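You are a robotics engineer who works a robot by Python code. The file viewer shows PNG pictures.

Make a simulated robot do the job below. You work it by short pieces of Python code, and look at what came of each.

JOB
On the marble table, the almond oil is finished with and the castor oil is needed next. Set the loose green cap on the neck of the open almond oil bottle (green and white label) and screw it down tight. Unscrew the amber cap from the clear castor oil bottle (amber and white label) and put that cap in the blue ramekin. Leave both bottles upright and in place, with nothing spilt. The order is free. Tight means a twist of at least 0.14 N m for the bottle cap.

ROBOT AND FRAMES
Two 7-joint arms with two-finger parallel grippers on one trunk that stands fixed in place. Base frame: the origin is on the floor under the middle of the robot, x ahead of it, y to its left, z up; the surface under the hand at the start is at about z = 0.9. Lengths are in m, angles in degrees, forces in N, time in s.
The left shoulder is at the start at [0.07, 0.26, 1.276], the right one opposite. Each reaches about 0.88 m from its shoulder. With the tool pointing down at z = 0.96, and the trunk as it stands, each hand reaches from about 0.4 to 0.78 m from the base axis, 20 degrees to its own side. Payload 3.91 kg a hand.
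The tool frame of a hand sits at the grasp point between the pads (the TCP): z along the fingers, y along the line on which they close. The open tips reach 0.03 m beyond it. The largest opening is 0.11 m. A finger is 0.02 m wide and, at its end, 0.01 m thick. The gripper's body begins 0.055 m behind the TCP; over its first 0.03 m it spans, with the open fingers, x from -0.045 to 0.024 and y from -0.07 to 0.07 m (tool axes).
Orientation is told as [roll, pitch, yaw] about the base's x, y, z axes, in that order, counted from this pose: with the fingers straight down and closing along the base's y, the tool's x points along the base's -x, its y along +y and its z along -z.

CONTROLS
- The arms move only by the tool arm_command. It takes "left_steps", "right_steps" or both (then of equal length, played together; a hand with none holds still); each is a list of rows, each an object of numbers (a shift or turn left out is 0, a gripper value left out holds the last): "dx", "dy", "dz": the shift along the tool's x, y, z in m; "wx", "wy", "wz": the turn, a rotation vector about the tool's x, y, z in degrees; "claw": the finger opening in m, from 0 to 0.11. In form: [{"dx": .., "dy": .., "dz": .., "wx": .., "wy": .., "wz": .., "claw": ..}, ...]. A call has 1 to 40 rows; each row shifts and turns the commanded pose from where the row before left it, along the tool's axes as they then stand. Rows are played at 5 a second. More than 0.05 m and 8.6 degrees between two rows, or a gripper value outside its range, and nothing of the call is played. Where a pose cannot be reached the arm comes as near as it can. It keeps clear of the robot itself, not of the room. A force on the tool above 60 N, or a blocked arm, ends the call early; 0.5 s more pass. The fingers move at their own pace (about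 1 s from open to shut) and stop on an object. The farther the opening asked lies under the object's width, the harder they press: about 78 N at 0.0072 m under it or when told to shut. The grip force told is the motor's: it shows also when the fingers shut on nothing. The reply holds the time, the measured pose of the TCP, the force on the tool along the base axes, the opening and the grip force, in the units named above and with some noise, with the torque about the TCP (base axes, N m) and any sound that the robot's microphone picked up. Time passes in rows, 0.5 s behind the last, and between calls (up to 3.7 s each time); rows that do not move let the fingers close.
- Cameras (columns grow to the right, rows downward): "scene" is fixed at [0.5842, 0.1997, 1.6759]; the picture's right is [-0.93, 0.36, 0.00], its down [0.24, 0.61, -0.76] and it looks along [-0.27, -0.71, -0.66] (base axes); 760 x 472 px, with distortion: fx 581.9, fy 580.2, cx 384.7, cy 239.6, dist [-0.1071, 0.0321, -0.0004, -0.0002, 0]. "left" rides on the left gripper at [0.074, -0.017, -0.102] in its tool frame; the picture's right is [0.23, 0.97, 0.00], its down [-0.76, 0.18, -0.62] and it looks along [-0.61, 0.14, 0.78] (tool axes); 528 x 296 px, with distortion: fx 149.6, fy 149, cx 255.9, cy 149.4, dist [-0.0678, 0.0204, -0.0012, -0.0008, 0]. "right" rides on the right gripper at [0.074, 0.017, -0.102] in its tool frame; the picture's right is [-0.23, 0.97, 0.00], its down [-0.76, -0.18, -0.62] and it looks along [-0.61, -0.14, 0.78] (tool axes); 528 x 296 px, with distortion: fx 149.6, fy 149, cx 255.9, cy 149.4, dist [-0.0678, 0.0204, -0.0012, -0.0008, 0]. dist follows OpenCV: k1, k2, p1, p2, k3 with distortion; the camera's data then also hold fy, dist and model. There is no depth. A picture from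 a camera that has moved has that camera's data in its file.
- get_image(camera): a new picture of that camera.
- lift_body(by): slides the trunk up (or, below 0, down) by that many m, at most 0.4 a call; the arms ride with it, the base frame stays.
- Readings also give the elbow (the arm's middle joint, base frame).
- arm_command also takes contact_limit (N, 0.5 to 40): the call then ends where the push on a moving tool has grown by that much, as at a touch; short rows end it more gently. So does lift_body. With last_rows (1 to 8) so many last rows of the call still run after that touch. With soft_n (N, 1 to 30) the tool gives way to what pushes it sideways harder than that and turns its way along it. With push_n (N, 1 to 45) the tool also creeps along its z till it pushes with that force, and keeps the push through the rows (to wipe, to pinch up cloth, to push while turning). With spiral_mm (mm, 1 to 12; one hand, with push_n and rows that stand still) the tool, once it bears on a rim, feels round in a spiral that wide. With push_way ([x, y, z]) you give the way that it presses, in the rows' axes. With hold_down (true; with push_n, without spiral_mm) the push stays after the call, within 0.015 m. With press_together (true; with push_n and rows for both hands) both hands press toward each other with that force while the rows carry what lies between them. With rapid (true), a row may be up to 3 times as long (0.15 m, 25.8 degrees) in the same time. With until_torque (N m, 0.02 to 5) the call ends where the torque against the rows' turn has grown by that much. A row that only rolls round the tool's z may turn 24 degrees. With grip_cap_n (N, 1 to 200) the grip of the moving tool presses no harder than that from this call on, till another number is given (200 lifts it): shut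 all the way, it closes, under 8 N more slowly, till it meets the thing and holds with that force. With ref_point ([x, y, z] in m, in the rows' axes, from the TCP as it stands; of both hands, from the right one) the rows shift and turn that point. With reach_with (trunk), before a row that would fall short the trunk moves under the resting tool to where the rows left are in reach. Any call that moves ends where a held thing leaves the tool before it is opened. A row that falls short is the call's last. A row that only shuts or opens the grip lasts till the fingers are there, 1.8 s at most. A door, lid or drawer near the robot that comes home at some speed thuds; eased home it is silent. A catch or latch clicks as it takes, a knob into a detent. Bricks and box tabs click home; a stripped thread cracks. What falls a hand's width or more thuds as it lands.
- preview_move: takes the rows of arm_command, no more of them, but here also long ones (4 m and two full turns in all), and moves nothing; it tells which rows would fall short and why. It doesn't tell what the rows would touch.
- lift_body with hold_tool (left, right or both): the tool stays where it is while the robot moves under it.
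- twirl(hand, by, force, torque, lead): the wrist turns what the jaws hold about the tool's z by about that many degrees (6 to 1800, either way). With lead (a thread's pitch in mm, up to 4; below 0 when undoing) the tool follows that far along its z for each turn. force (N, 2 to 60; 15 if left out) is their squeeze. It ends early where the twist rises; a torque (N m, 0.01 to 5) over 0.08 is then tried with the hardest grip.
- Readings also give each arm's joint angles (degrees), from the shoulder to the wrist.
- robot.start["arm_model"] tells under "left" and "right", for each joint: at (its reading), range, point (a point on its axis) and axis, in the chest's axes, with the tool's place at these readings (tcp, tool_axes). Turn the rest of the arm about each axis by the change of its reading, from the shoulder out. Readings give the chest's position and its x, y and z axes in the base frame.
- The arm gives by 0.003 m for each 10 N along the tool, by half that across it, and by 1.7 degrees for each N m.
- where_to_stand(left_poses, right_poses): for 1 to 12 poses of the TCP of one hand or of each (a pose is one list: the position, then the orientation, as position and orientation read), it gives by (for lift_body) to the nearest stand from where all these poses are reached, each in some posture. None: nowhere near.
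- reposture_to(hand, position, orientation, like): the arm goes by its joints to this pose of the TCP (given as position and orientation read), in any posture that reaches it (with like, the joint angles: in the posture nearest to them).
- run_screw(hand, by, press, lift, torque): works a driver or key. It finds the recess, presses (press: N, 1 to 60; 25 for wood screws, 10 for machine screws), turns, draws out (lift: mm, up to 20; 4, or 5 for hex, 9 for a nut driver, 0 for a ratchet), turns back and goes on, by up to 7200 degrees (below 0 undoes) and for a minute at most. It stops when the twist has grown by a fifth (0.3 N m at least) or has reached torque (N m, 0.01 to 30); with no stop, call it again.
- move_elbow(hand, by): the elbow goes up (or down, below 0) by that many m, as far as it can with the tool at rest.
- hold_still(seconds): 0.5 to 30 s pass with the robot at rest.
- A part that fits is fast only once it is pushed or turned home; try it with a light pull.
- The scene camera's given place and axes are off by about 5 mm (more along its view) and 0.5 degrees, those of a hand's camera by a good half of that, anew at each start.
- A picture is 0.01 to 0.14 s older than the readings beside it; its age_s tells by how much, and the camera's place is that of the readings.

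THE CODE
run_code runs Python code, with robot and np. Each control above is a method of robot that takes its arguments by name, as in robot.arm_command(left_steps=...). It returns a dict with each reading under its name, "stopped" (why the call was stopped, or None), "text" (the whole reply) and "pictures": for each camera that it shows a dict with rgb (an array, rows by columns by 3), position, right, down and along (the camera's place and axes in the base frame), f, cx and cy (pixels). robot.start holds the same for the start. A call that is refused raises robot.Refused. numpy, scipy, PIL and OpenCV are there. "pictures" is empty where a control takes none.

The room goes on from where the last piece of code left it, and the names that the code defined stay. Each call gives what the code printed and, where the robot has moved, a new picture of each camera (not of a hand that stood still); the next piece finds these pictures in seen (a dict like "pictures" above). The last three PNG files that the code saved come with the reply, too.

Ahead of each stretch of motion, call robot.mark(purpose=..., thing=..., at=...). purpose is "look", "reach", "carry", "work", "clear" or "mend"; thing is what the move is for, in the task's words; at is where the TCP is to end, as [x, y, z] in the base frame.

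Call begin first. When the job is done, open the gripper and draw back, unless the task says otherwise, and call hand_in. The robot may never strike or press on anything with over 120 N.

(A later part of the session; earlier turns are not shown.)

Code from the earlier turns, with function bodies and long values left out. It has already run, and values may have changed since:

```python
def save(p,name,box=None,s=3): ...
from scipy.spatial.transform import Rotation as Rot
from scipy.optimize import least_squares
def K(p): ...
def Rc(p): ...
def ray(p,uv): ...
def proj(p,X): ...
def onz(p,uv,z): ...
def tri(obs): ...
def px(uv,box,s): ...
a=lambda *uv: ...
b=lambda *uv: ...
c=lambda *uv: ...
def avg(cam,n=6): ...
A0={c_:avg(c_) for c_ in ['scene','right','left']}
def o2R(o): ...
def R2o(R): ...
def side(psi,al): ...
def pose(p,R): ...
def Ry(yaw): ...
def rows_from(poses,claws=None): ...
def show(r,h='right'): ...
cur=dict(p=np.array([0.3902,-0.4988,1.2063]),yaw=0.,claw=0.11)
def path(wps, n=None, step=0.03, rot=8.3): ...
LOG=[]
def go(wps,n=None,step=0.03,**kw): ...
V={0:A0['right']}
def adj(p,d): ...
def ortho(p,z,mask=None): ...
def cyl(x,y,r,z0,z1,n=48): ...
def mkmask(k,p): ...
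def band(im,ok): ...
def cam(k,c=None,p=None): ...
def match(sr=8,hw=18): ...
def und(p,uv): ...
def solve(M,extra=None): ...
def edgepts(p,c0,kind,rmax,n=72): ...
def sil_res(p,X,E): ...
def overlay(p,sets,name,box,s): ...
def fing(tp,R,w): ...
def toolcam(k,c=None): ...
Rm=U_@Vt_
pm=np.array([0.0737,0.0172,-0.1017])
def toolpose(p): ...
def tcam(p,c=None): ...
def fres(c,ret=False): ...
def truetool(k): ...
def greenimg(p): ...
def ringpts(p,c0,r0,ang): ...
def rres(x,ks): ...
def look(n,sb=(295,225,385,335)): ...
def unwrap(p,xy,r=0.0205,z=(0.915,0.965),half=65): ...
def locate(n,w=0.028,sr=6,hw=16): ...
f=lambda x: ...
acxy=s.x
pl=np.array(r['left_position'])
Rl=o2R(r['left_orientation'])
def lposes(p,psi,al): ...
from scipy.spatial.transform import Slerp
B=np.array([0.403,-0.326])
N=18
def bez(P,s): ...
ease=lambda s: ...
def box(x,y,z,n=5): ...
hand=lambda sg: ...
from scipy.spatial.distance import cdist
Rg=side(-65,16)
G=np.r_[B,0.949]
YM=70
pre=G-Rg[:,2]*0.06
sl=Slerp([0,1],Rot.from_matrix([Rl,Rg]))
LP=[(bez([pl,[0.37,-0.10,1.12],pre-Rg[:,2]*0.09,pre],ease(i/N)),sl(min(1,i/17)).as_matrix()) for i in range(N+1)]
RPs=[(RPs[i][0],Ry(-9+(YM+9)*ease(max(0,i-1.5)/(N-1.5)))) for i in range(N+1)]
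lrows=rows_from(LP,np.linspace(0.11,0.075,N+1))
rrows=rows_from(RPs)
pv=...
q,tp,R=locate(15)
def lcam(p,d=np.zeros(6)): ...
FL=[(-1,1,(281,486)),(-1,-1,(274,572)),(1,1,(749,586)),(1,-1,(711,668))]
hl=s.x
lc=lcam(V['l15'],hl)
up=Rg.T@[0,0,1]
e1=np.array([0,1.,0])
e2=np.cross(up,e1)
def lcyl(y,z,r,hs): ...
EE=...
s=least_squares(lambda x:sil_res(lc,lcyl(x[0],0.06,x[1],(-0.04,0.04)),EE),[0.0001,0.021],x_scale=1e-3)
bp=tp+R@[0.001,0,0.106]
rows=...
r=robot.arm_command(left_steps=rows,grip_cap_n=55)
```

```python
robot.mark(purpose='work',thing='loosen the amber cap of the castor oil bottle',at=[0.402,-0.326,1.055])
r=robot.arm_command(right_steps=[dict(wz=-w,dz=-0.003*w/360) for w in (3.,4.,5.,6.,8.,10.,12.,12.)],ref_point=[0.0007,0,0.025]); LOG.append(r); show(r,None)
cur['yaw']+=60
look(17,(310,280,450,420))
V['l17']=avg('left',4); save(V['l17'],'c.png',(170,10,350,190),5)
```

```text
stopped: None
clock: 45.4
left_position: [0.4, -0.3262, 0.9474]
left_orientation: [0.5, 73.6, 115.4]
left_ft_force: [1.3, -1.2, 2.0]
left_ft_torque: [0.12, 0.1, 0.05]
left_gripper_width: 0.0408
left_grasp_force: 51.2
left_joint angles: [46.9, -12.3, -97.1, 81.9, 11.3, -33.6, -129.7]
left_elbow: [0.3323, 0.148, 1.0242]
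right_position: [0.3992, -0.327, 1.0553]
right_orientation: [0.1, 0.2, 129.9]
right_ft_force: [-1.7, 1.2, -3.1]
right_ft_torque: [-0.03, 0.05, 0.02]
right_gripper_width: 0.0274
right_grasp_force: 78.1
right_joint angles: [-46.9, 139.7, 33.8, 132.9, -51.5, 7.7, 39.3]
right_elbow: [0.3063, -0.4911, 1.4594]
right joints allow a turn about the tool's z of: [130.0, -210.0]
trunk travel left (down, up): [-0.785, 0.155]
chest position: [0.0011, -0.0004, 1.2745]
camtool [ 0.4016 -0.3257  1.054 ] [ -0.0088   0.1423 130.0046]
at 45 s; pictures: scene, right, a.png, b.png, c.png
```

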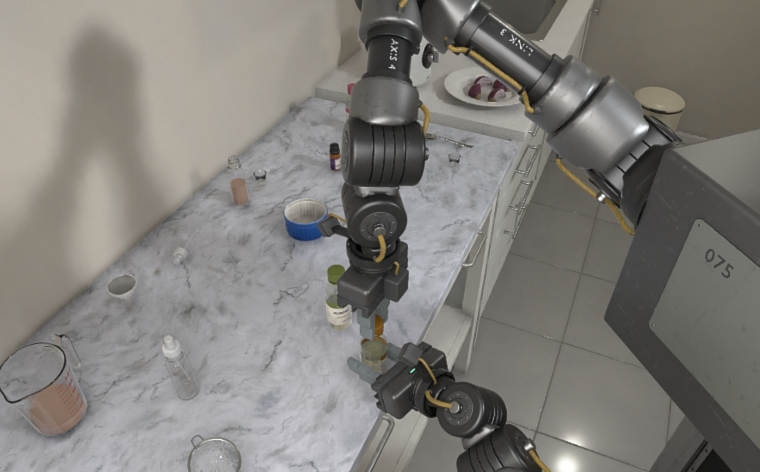

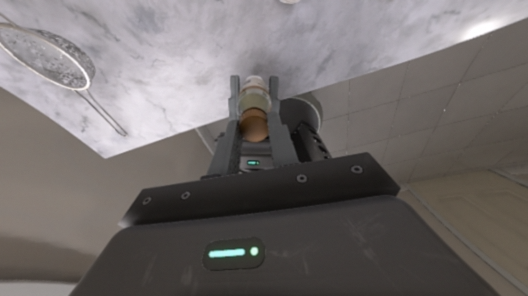

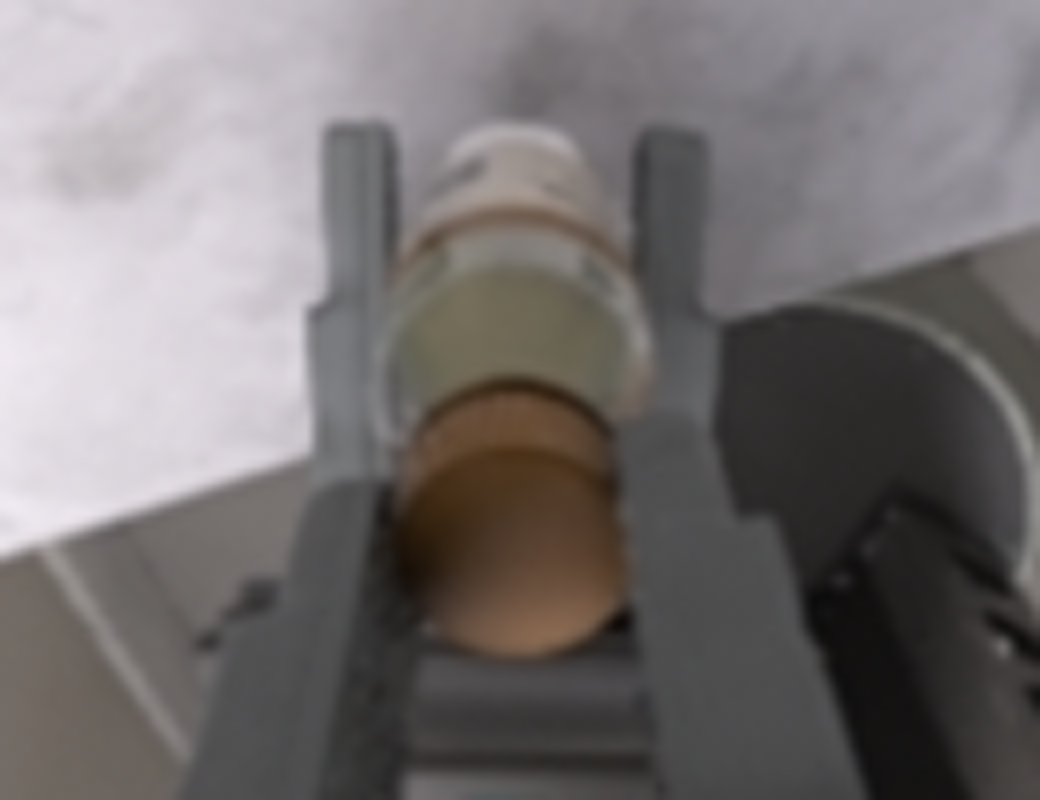

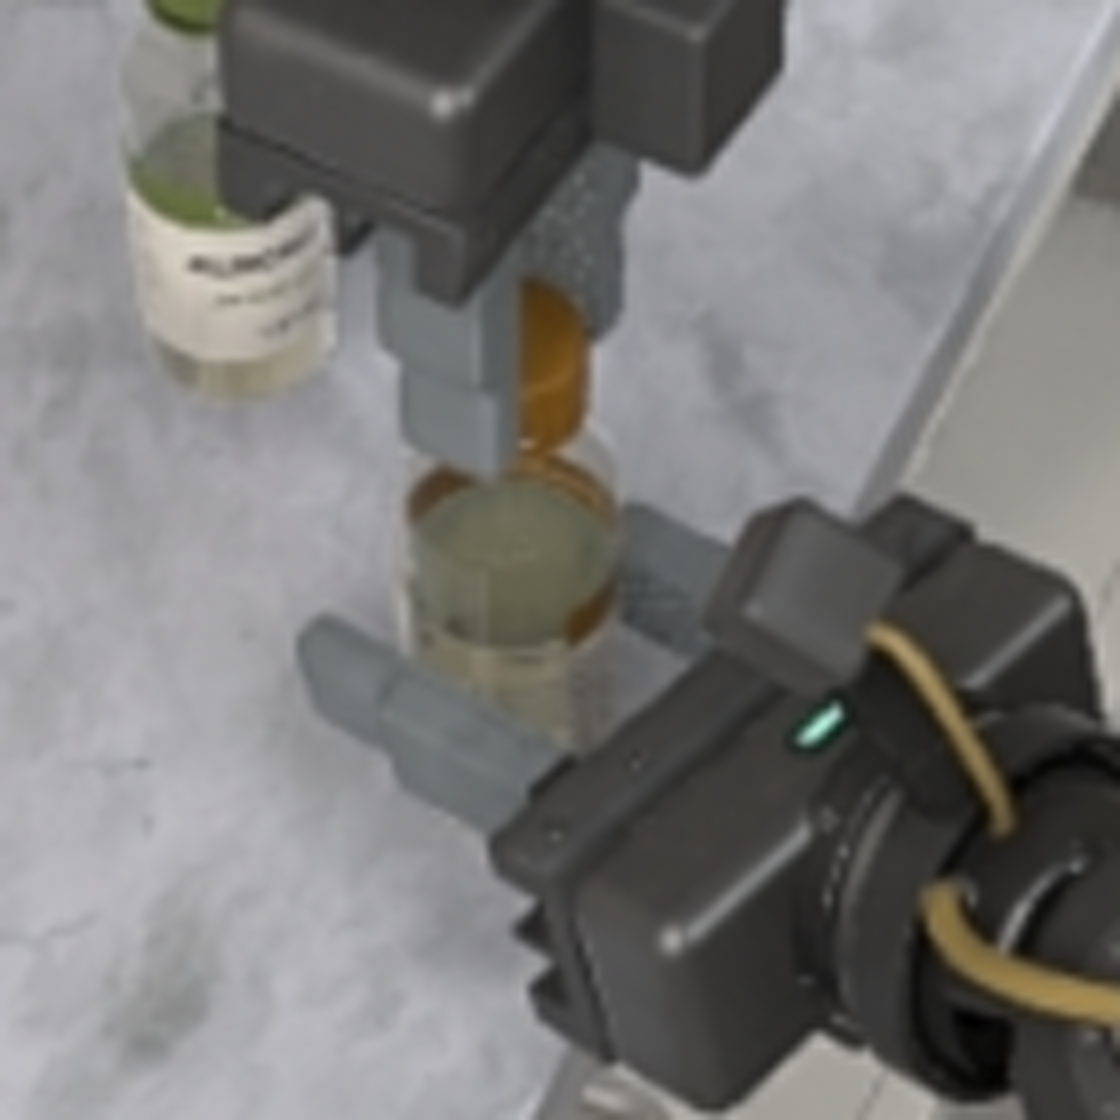

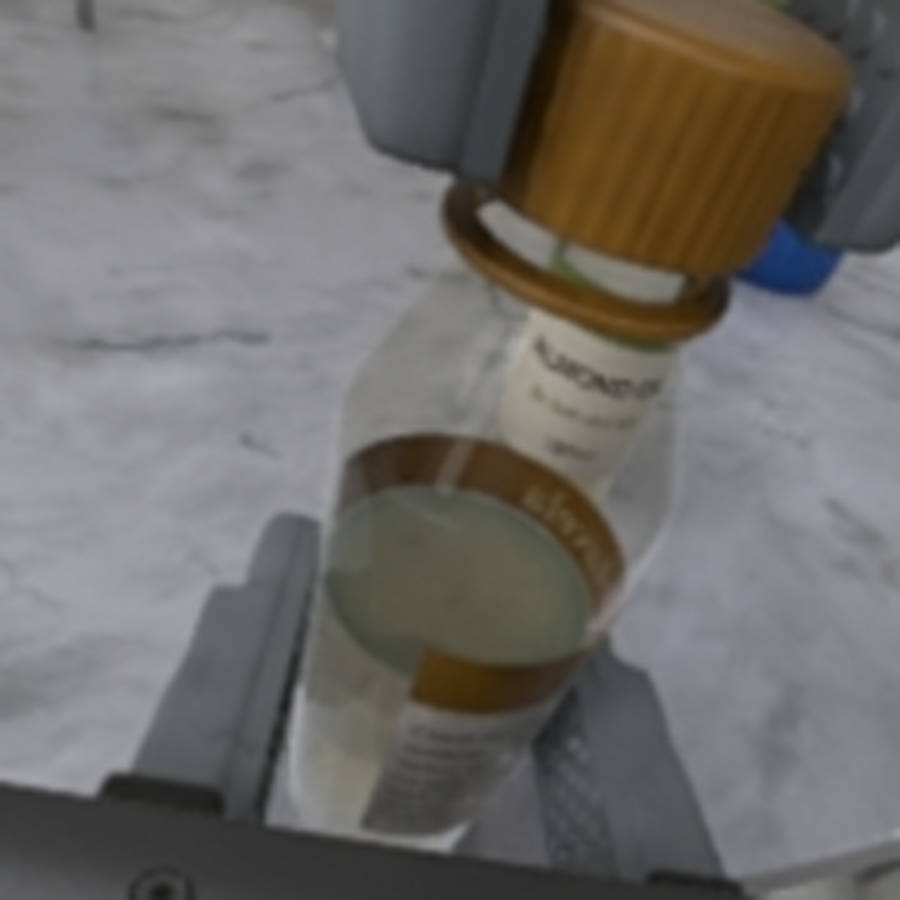

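```python
robot.mark(purpose='clear',thing='body of the castor oil bottle',at=[0.36,-0.17,1.02])
r=robot.arm_command(left_steps=[dict(claw=0.058)]); LOG.append(r); show(r,None)
look(18,(310,280,450,420)); q,tp,R=locate(18)
V['l18']=avg('left',4); save(V['l18'],'c.png',(170,10,350,190),5)
```

```text
stopped: None
clock: 46.2
left_position: [0.4002, -0.326, 0.9469]
left_orientation: [-0.8, 74.0, 114.3]
left_ft_force: [0.1, 0.5, -1.2]
left_mean force: [0.6, -0.17, 0.93]
left_ft_torque: [0.02, 0.01, 0.02]
left_gripper_width: 0.058
left_grasp_force: 0.1
left_joint angles: [46.9, -12.4, -97.4, 81.7, 11.9, -33.3, -130.2]
left_elbow: [0.3281, 0.1487, 1.0272]
right_position: [0.4013, -0.3258, 1.0543]
right_orientation: [-0.1, 0.3, 129.6]
right_ft_force: [0.3, 0.9, -0.7]
right_mean force: [-0.59, 0.06, -1.74]
right_ft_torque: [0.01, -0.03, 0.01]
right_gripper_width: 0.0274
right_grasp_force: 77.2
right_joint angles: [-46.8, 139.6, 33.8, 132.9, -51.5, 7.7, 39.4]
right_elbow: [0.3063, -0.4911, 1.4594]
left joints allow a turn about the tool's z of: [80.0, -40.0]
trunk travel left (down, up): [-0.785, 0.155]
chest position: [0.0011, 0.0, 1.2745]
camtool [ 0.4006 -0.3256  1.0553] [ -0.1369   0.1922 129.7413]
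18 matches 233 tool [ 0.4003 -0.3268  1.0553] [ -0.1492   0.2802 129.7998] tip [ 0.4004 -0.3269  1.0303]
at 46 s; pictures: scene, left, a.png, b.png, c.png
```

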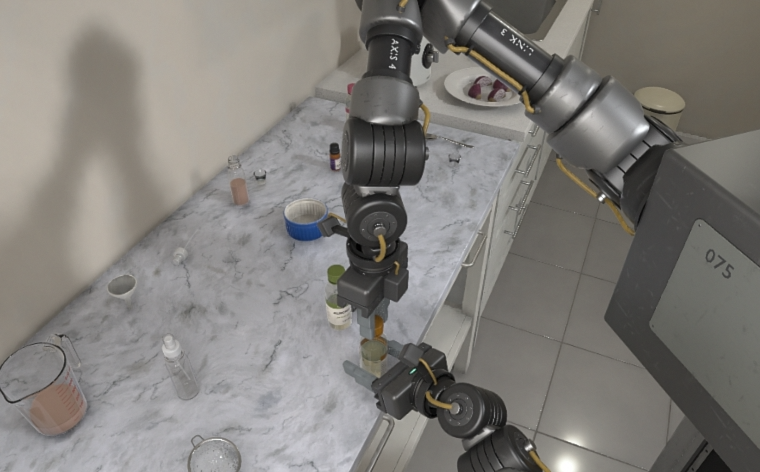

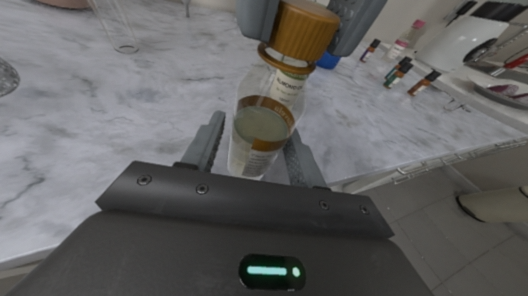

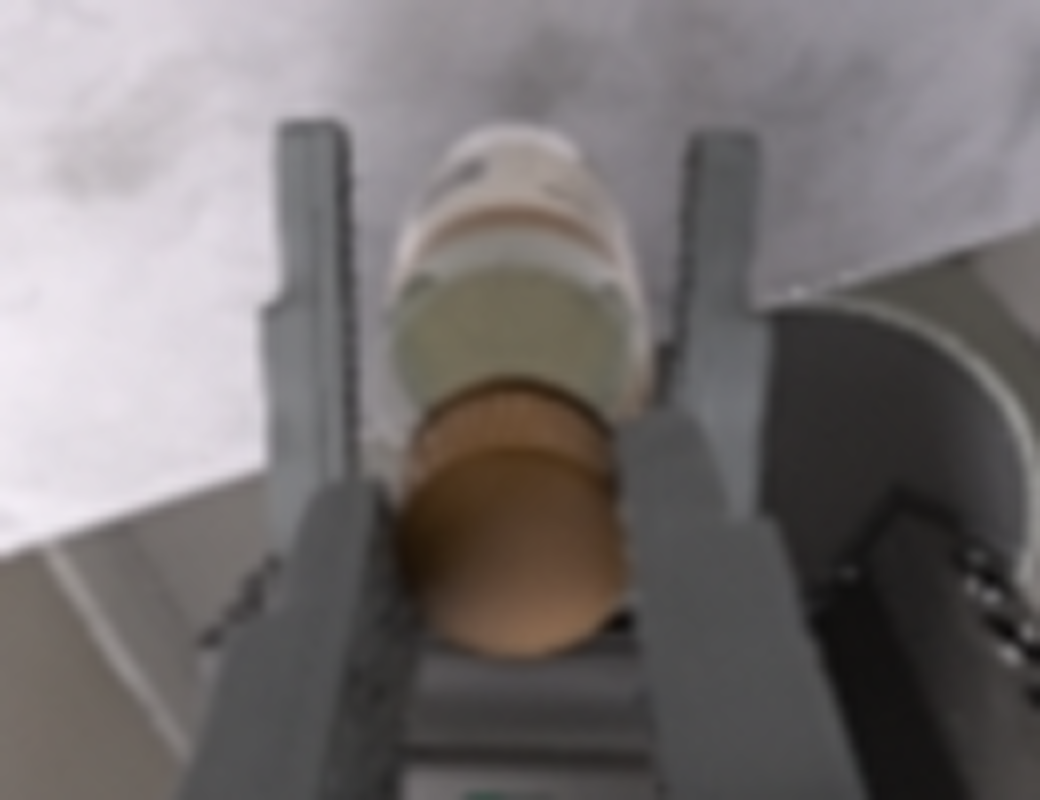

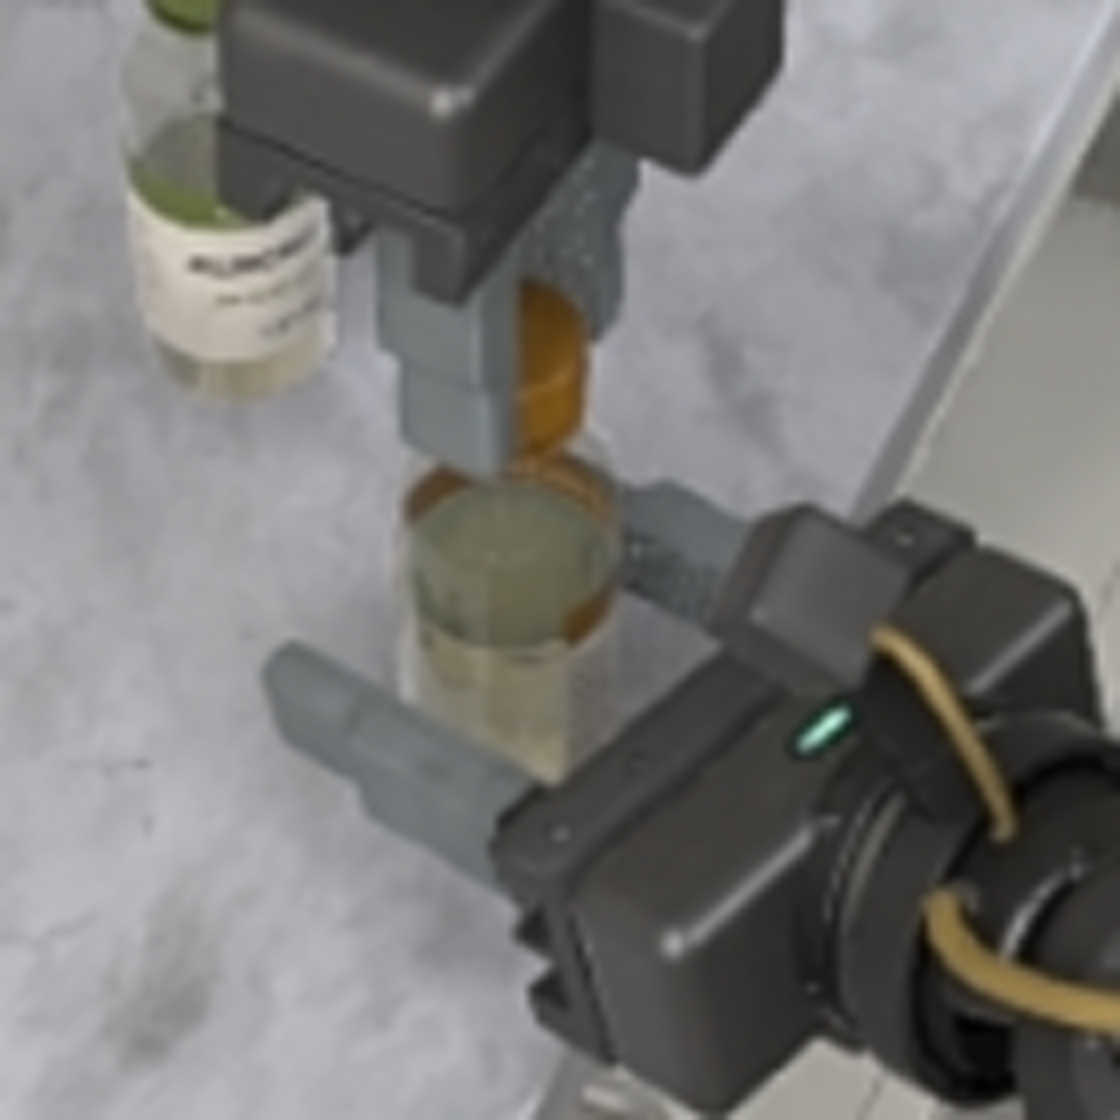

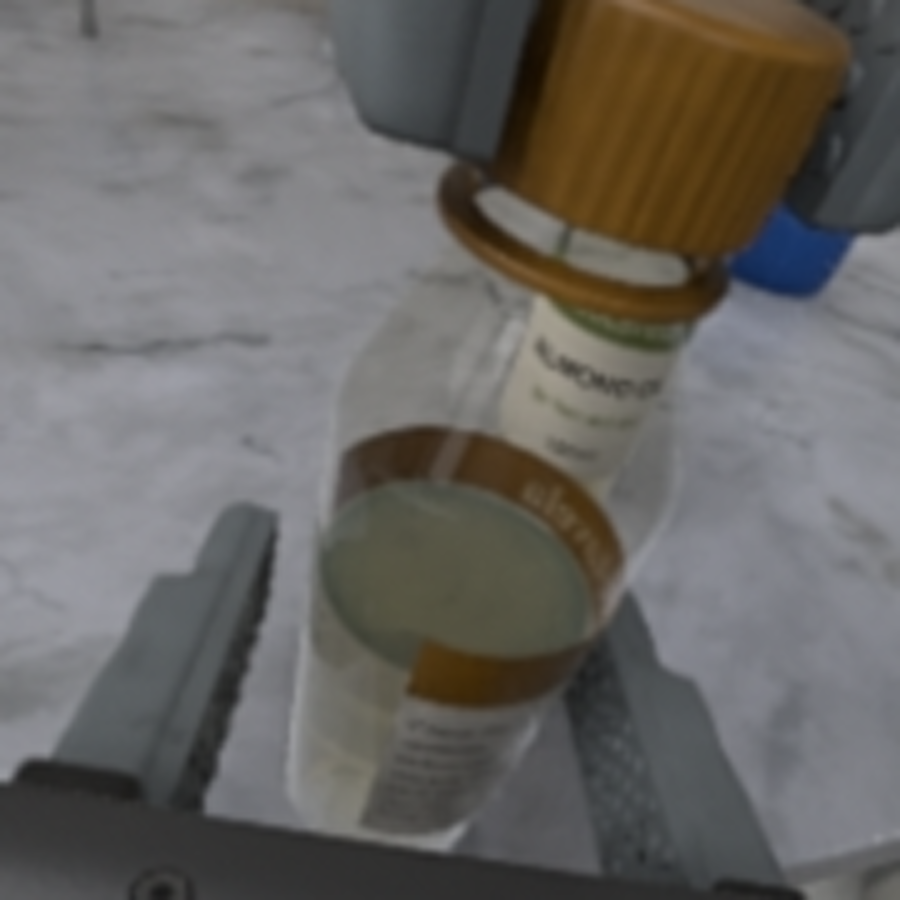

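```python
N=20
p_a=np.array([0.4014,-0.3264,1.0555]); p_b=np.array([0.2915,-0.6143,1.0505])
RPs=[]
for i in range(N+1):
    s_=ease(max(0,i-3)/(N-3))
    RPs.append((np.r_[bez([p_a[:2],[0.31,-0.435],p_b[:2]],s_),np.interp(i,[0,N-5,N],[p_a[2],p_a[2],p_b[2]])],Ry(130+(28-130)*s_)))
rrows=rows_from(RPs)
ldz=[0.015,0.022,0.025,0.025,0.025,0.02,0.015,0.008]
lrows=[dict(dz=-d,claw=float(min(0.11,0.07+0.01*i))) for i,d in enumerate(ldz)]+[dict()]*(N-len(ldz))
pv=robot.preview_move(left_steps=lrows,right_steps=rrows)['text']; print(pv); assert 'every row' in pv
robot.mark(purpose='carry',thing='castor oil bottle back to its place',at=[0.2915,-0.6143,1.045])
r=robot.arm_command(left_steps=lrows,right_steps=rrows); LOG.append(r); show(r,None)
assert r['stopped'] is None
r=robot.arm_command(right_steps=[dict(dz=0.0015)]*6,contact_limit=4); LOG.append(r); show(r)
look(19,(335,165,425,275)); q,tp,R=locate(19)
save({'rgb':np.vstack([unwrap(p,acxy) for p in (A0['scene'],V['s19'])])},'c.png',None,4)
```

```text
every row is in reach
stopped: None
clock: 50.8
left_position: [0.3382, -0.1899, 0.9915]
left_orientation: [-0.2, 73.9, 114.9]
left_ft_force: [-0.4, 0.2, 1.0]
left_ft_torque: [0.0, 0.02, 0.01]
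left_gripper_width: 0.1099
left_grasp_force: 0.0
left_joint angles: [45.6, 5.9, -101.8, 117.1, 24.4, -48.6, -143.6]
left_elbow: [0.338, 0.2682, 1.0045]
right_position: [0.2904, -0.6143, 1.0513]
right_orientation: [-0.6, 0.1, 28.0]
right_ft_force: [0.3, 0.8, -0.9]
right_ft_torque: [-0.02, -0.02, -0.01]
right_gripper_width: 0.0274
right_grasp_force: 78.4
right_joint angles: [11.7, 112.6, -31.4, 114.8, -63.9, 12.0, 81.3]
right_elbow: [0.0697, -0.6187, 1.4128]
left joints allow a turn about the tool's z of: [50.0, -290.0]
right joints allow a turn about the tool's z of: [90.0, -260.0]
trunk travel left (down, up): [-0.785, 0.155]
chest position: [0.0014, -0.0006, 1.2747]
stopped: stopped in row 5 (right hand): the force on the tool changed by as much as was asked; the commanded pose now lies on the row's line, as far along as the tool got
clock: 52.4
right_position: [0.2908, -0.6136, 1.0455]
right_orientation: [-0.5, 0.1, 28.0]
right_ft_force: [-0.7, -0.7, -1.2]
right_ft_torque: [-0.01, 0.0, -0.01]
right_gripper_width: 0.0274
right_grasp_force: 78.7
right_joint angles: [11.4, 112.1, -31.5, 114.7, -63.7, 11.5, 81.2]
right_elbow: [0.0717, -0.6154, 1.4069]
right joints allow a turn about the tool's z of: [90.0, -260.0]
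trunk travel left (down, up): [-0.786, 0.154]
chest position: [0.0014, -0.0009, 1.2746]
stopped in row 5 (right hand): the force on the tool changed by as much as was asked; the commanded pose now lies on the row's line, as far along as the tool got
camtool [ 0.2913 -0.6136  1.0446] [-0.4442 -0.0024 28.0981]
19 matches 411 tool [ 0.2921 -0.6137  1.0458] [-0.4706 -0.1156 28.1654] tip [ 0.2922 -0.6139  1.0208]
at 53 s; pictures: scene, right, left, a.png, b.png, c.png
```

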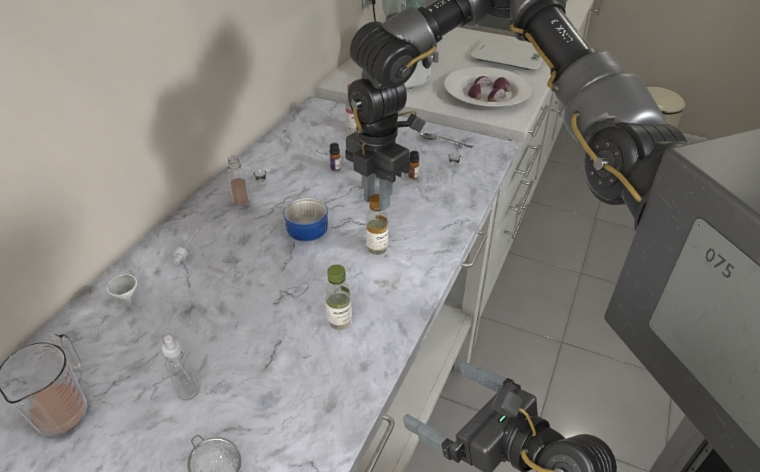

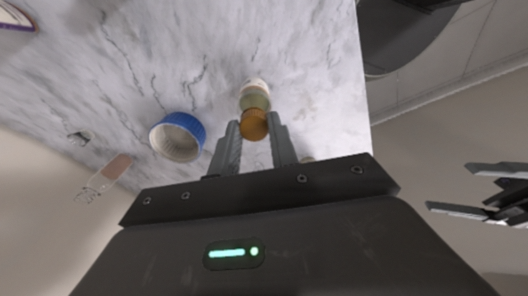

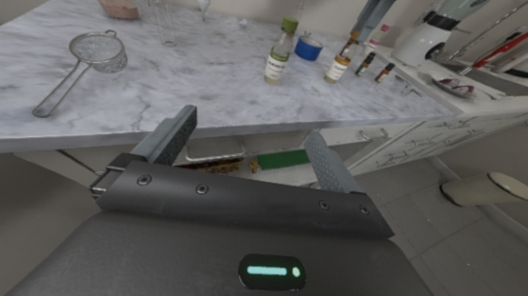

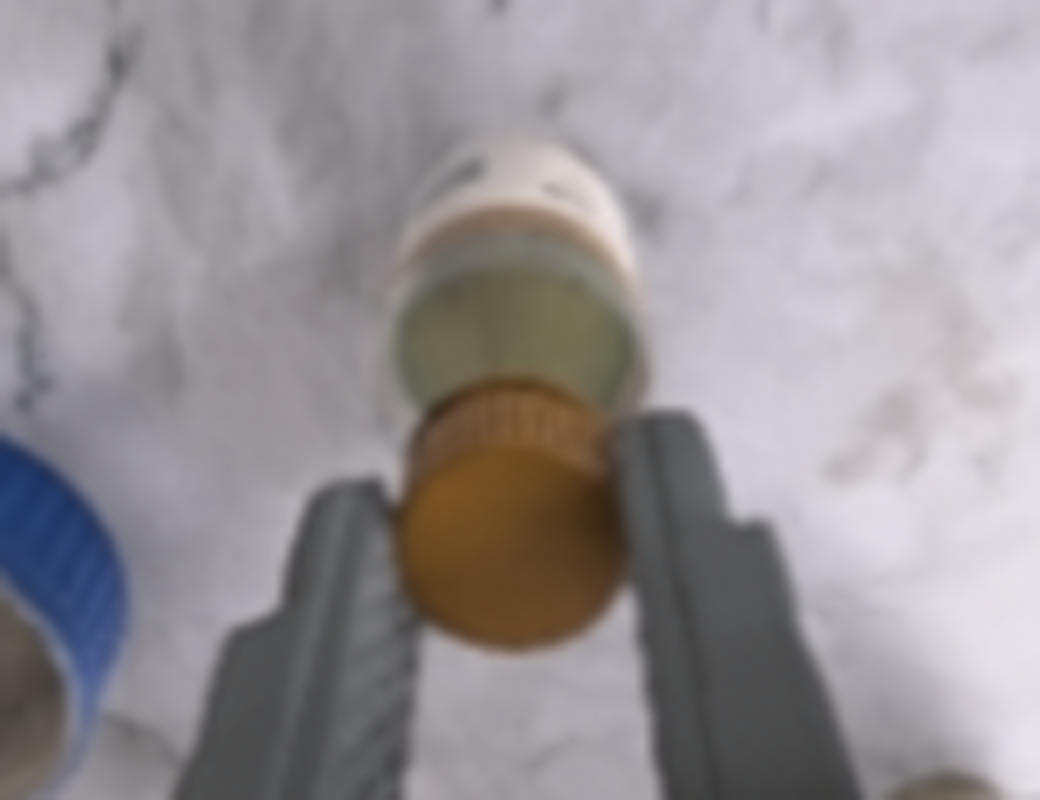

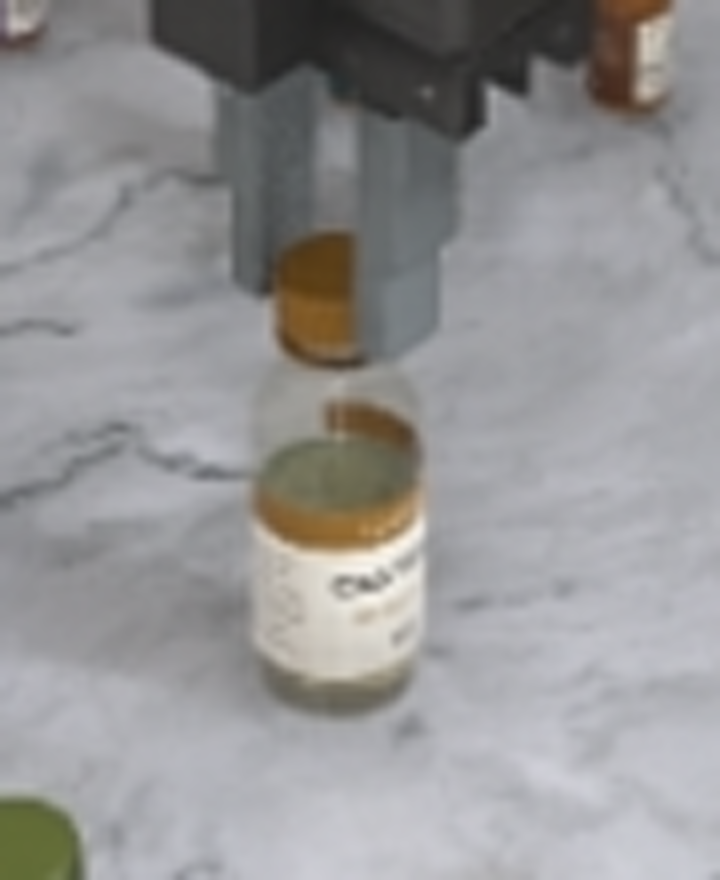

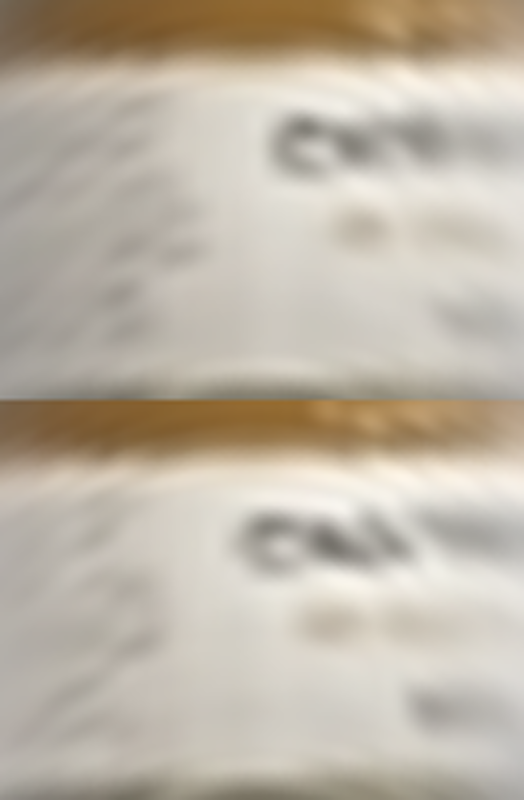

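```python
robot.mark(purpose='work',thing='unscrew the amber cap of the castor oil bottle',at=[0.2915,-0.6143,1.048])
try:
    r=robot.arm_command(right_steps=[dict()]+[dict(wz=-18.)]*14,push_n=10,ref_point=[0.0008,0,0])
except robot.Refused as e:
    print('refused',e)
    r=robot.arm_command(right_steps=[dict()]+[dict(wz=-18.)]*14,push_n=10)
LOG.append(r); show(r)
look(20,(335,165,425,275)); q,tp,R=locate(20)
save({'rgb':np.vstack([unwrap(p,acxy) for p in (A0['scene'],V['s20'])])},'c.png',None,4)
```

```text
stopped: None
clock: 56.0
right_position: [0.2899, -0.6148, 1.0487]
right_orientation: [0.5, -0.4, -80.2]
right_ft_force: [0.2, -0.4, 8.3]
right_ft_torque: [0.04, -0.05, -0.05]
right_gripper_width: 0.0274
right_grasp_force: 78.1
right_joint angles: [-4.3, 124.4, -35.3, 115.8, -40.4, 15.4, -166.6]
right_elbow: [0.1093, -0.5811, 1.4729]
right joints allow a turn about the tool's z of: [340.0, -10.0]
trunk travel left (down, up): [-0.786, 0.154]
chest position: [-0.0004, 0.0011, 1.2753]
camtool [ 0.29   -0.6147  1.0489] [  0.4277  -0.5427 -80.2523]
20 matches 647 tool [ 0.2922 -0.6145  1.0479] [  0.3703  -0.4741 -80.2517] tip [ 0.2924 -0.6147  1.0229]
at 56 s; pictures: scene, right, a.png, b.png, c.png
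```

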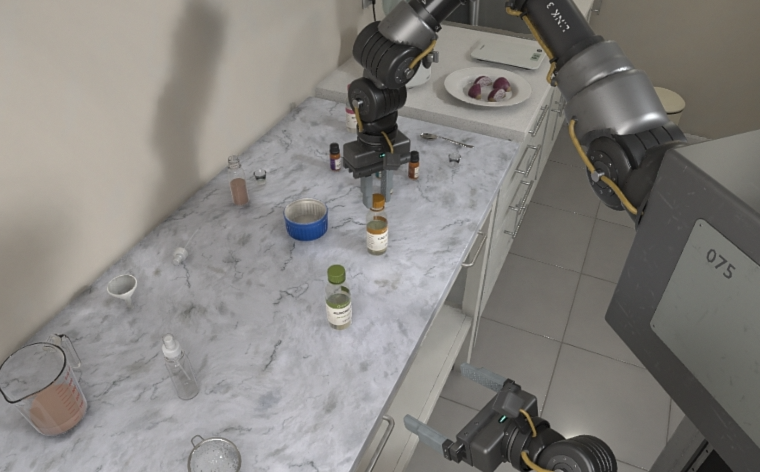

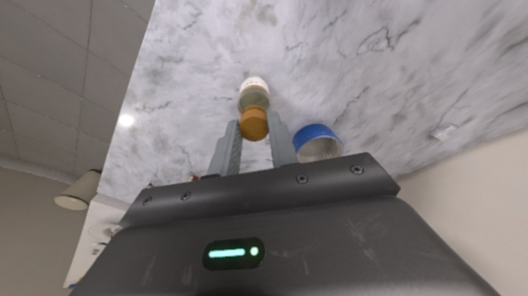

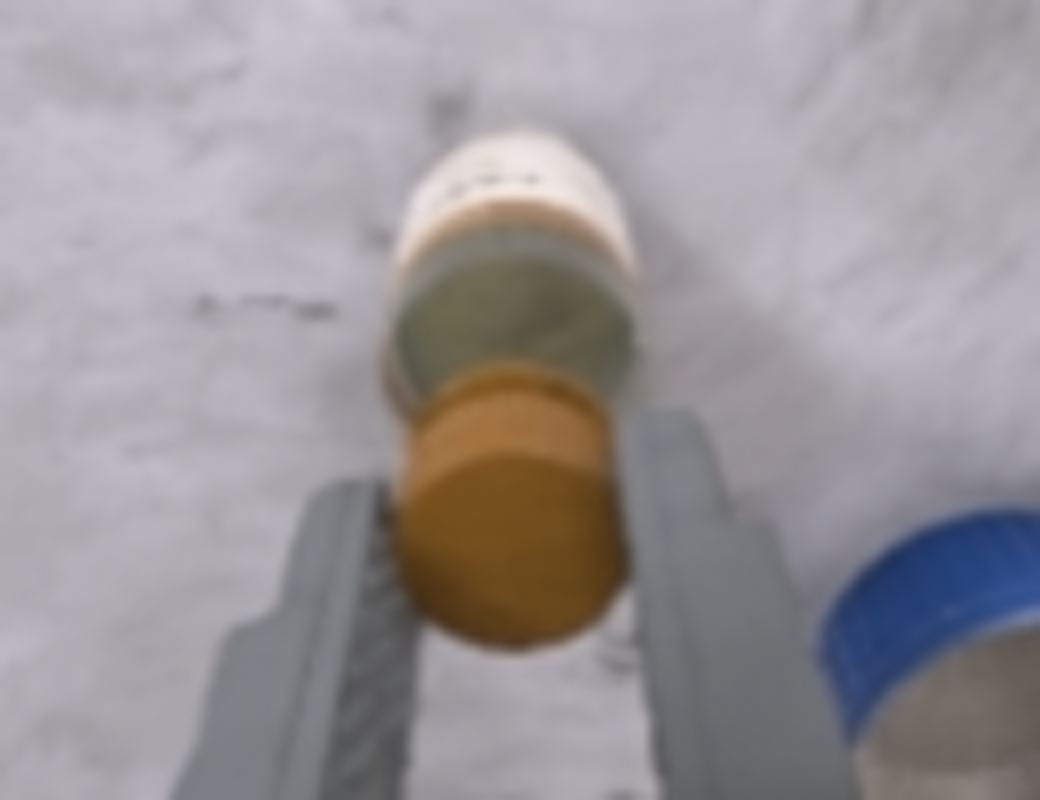

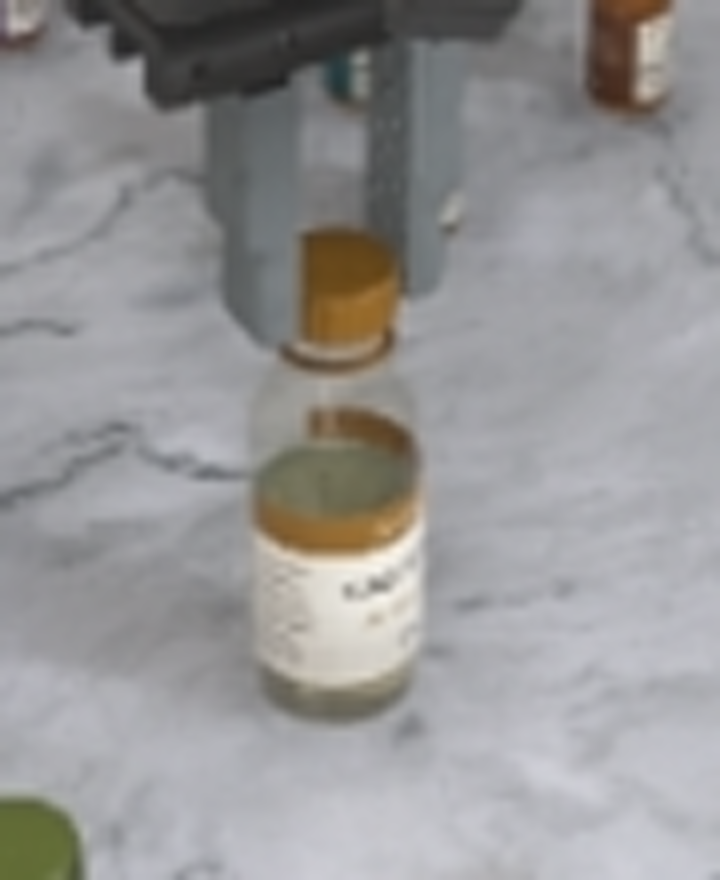

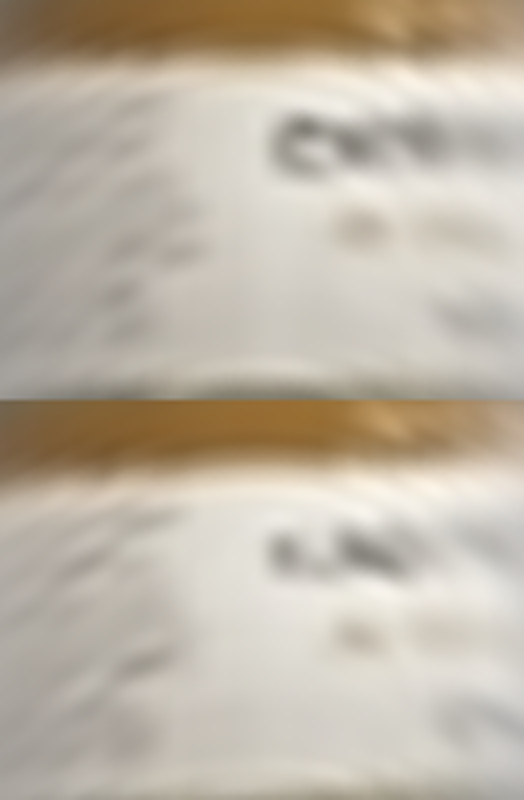

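```python
robot.mark(purpose='carry',thing='amber cap to the blue ramekin',at=[0.403,-0.729,0.94])
r=robot.arm_command(right_steps=[dict(dz=-0.002)]*4); LOG.append(r); show(r)
look(21,(335,165,425,275)); q,tp,R=locate(21)
# ramekin rim
rimS=[px(uv,(250,130),5) for uv in [(169,410),(278,343),(389,402),(278,473),(200,362),(355,360),(200,455),(360,450)]]
rim0=[px(uv,(120,0),6) for uv in [(185,575),(255,514),(388,645),(315,710),(225,675),(350,565)]]
s=least_squares(lambda x:np.r_[[np.linalg.norm(onz(cam('s'),uv,x[2])[:2]-x[:2])-x[3] for uv in rimS],[np.linalg.norm(onz(cam(0),uv,x[2])[:2]-x[:2])-x[3] for uv in rim0]]*1e3,[0.4,-0.73,0.94,0.04]); ram=s.x; print('ramekin',ram,s.fun)
overlay(cam(0),[cyl(ram[0],ram[1],ram[3],ram[2],ram[2]),cyl(ram[0],ram[1],ram[3]-0.005,0.906,0.906)],'c.png',(140,70,200,130),12)
```

```text
stopped: None
clock: 57.2
right_position: [0.2905, -0.615, 1.0524]
right_orientation: [0.4, -0.3, -80.2]
right_ft_force: [0.1, 0.6, -0.1]
right_ft_torque: [0.01, -0.01, 0.0]
right_gripper_width: 0.0274
right_grasp_force: 78.0
right_joint angles: [-3.9, 124.9, -35.3, 115.9, -40.6, 16.0, -166.7]
right_elbow: [0.1075, -0.5835, 1.4767]
right joints allow a turn about the tool's z of: [340.0, -10.0]
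trunk travel left (down, up): [-0.786, 0.154]
chest position: [0.0004, 0.0007, 1.2766]
camtool [ 0.2899 -0.6146  1.0522] [  0.3051  -0.2665 -80.1349]
21 matches 665 tool [ 0.2917 -0.6149  1.0515] [  0.2951  -0.3339 -80.1211] tip [ 0.2918 -0.615   1.0265]
ramekin [ 0.4047 -0.7283  0.9439  0.0432] [ 0.2704 -0.812   2.2314  0.0294  2.0907 -0.8367 -1.3086  2.7383 -2.5217 -0.2917 -0.5438 -0.3803  1.3104 -1.9758]
at 57 s; pictures: scene, right, a.png, b.png, c.png
```

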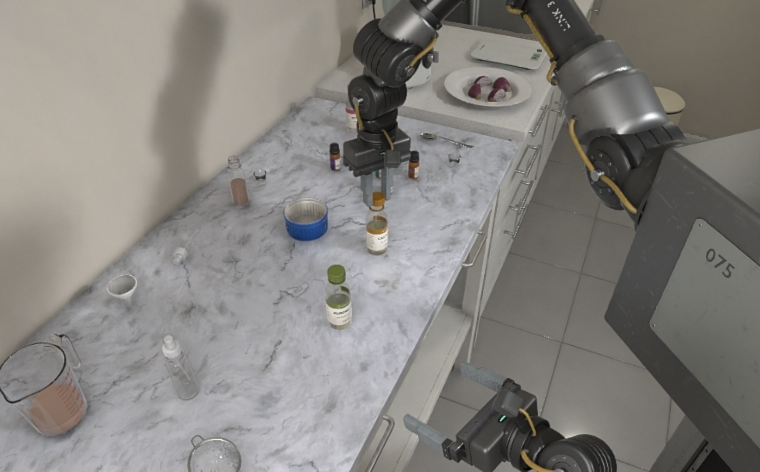

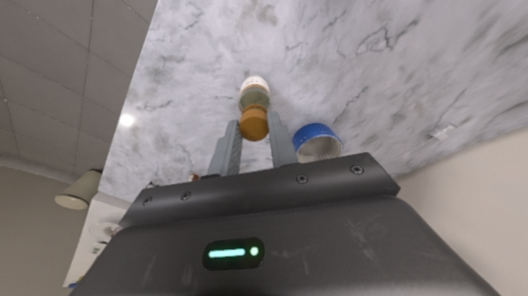

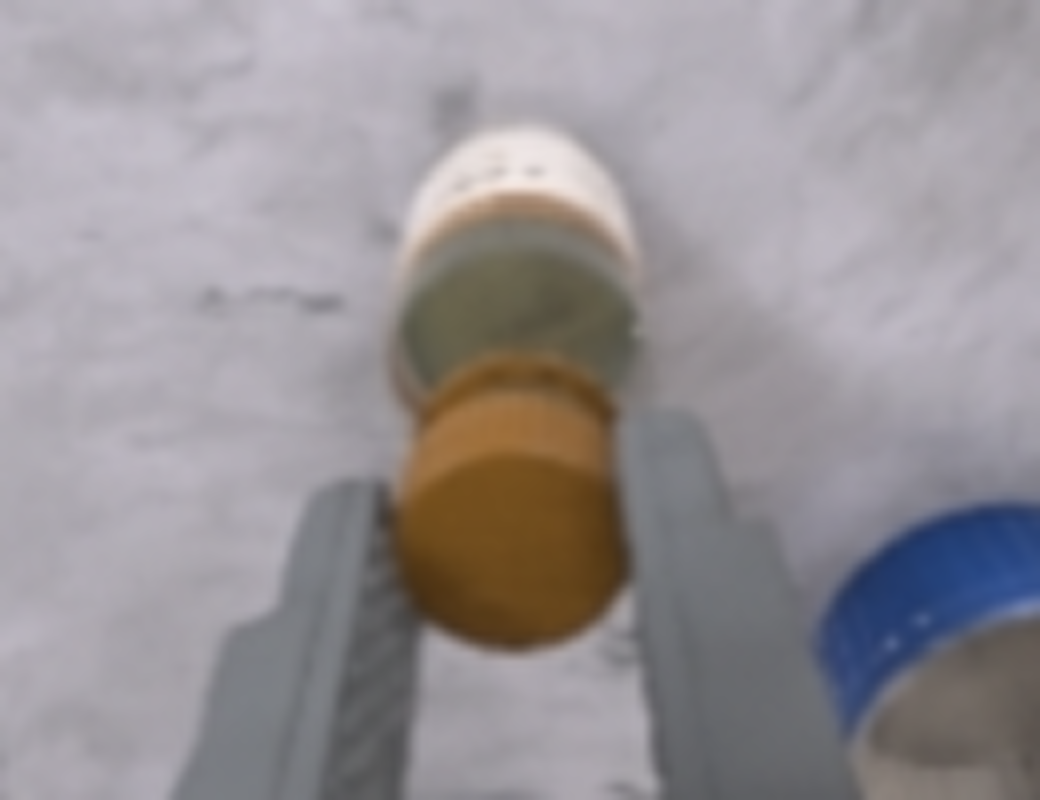

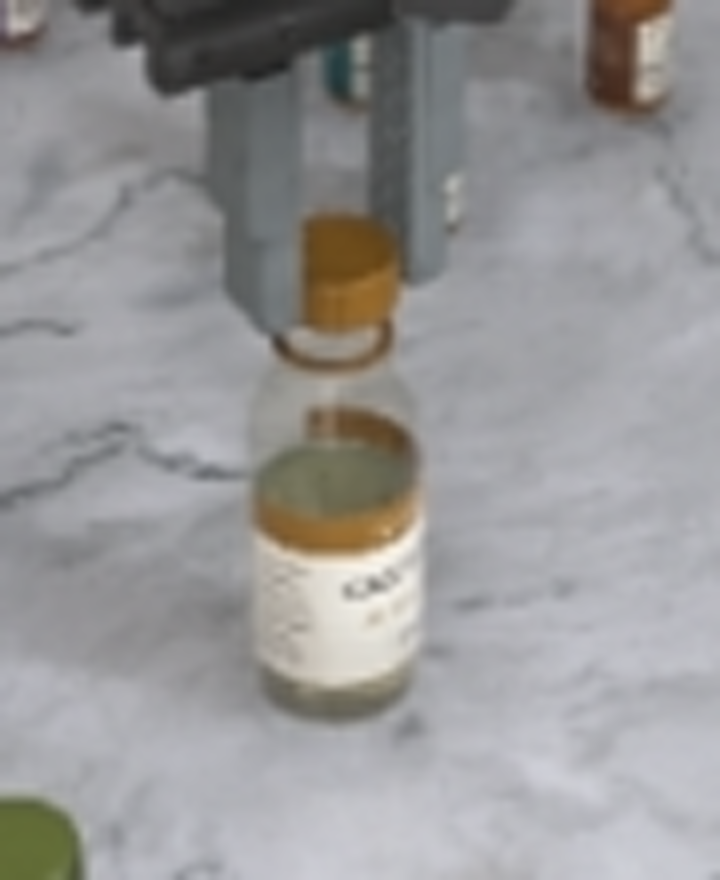

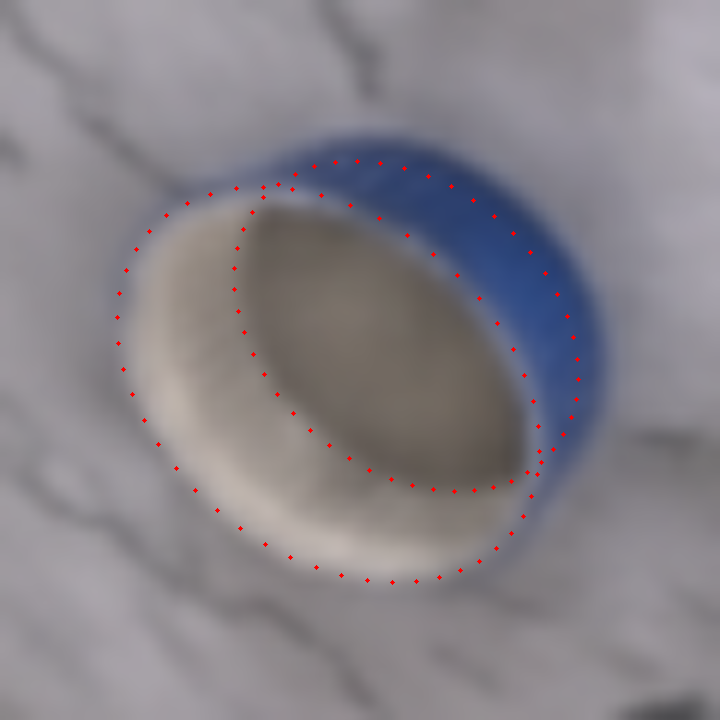

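```python
cur.update(p=np.array([0.2912,-0.6149,1.052]),yaw=279.9,claw=0.)
P_=[cur['p'],cur['p']+[0,0,0.006],cur['p']+[0,0,0.015]]
st=P_[-1]; en=np.array([0.404,-0.728,0.982])
P_+=[bez([st,st+[0,0,0.04],en+[0,0,0.10],en],i/11) for i in range(1,12)]
poses=[(p,Ry(y)) for p,y in zip(P_,np.interp(range(len(P_)),[0,3,12],[279.9,279.9,250]))]
rows=rows_from(poses); print(np.array(P_))
pv=robot.preview_move(right_steps=rows+[dict(dz=0.045)])['text']; print(pv); assert 'every row' in pv
r=robot.arm_command(right_steps=rows); LOG.append(r); show(r)
cur.update(p=en.copy(),yaw=250.)
look(22,(260,150,410,275)); q,tp,R=locate(22)
overlay(q,[cyl(ram[0],ram[1],ram[3],ram[2],ram[2]),cyl(tp[0],tp[1],0.036,0.906,0.906)],'c.png',(180,50,330,190),7)
```

```text
[[ 0.2912 -0.6149  1.052 ]
 [ 0.2912 -0.6149  1.058 ]
 [ 0.2912 -0.6149  1.067 ]
 [ 0.2938 -0.6175  1.0763]
 [ 0.301  -0.6248  1.0823]
 [ 0.3118 -0.6355  1.085 ]
 [ 0.3251 -0.6489  1.0844]
 [ 0.3399 -0.6638  1.0803]
 [ 0.3553 -0.6791  1.0728]
 [ 0.3701 -0.694   1.0618]
 [ 0.3834 -0.7074  1.0473]
 [ 0.3942 -0.7181  1.0292]
 [ 0.4014 -0.7254  1.0074]
 [ 0.404  -0.728   0.982 ]]
every row is in reach
stopped: None
clock: 60.3
right_position: [0.4024, -0.7285, 0.9813]
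right_orientation: [0.5, 0.0, -109.8]
right_ft_force: [0.0, -0.3, 0.4]
right_ft_torque: [0.0, -0.01, 0.02]
right_gripper_width: 0.0274
right_grasp_force: 77.8
right_joint angles: [-48.6, 119.9, -6.0, 72.9, -35.8, 33.2, -147.3]
right_elbow: [0.2296, -0.5921, 1.3765]
right joints allow a turn about the tool's z of: [340.0, -70.0]
trunk travel left (down, up): [-0.786, 0.154]
chest position: [0.0001, 0.0003, 1.2766]
camtool [ 0.403  -0.7276  0.9815] [   0.4656    0.0442 -109.8402]
22 matches 182 tool [ 0.4048 -0.7276  0.9813] [   0.3228   -0.0372 -109.7502] tip [ 0.4049 -0.7276  0.9563]
at 60 s; pictures: scene, right, a.png, b.png, c.png
```

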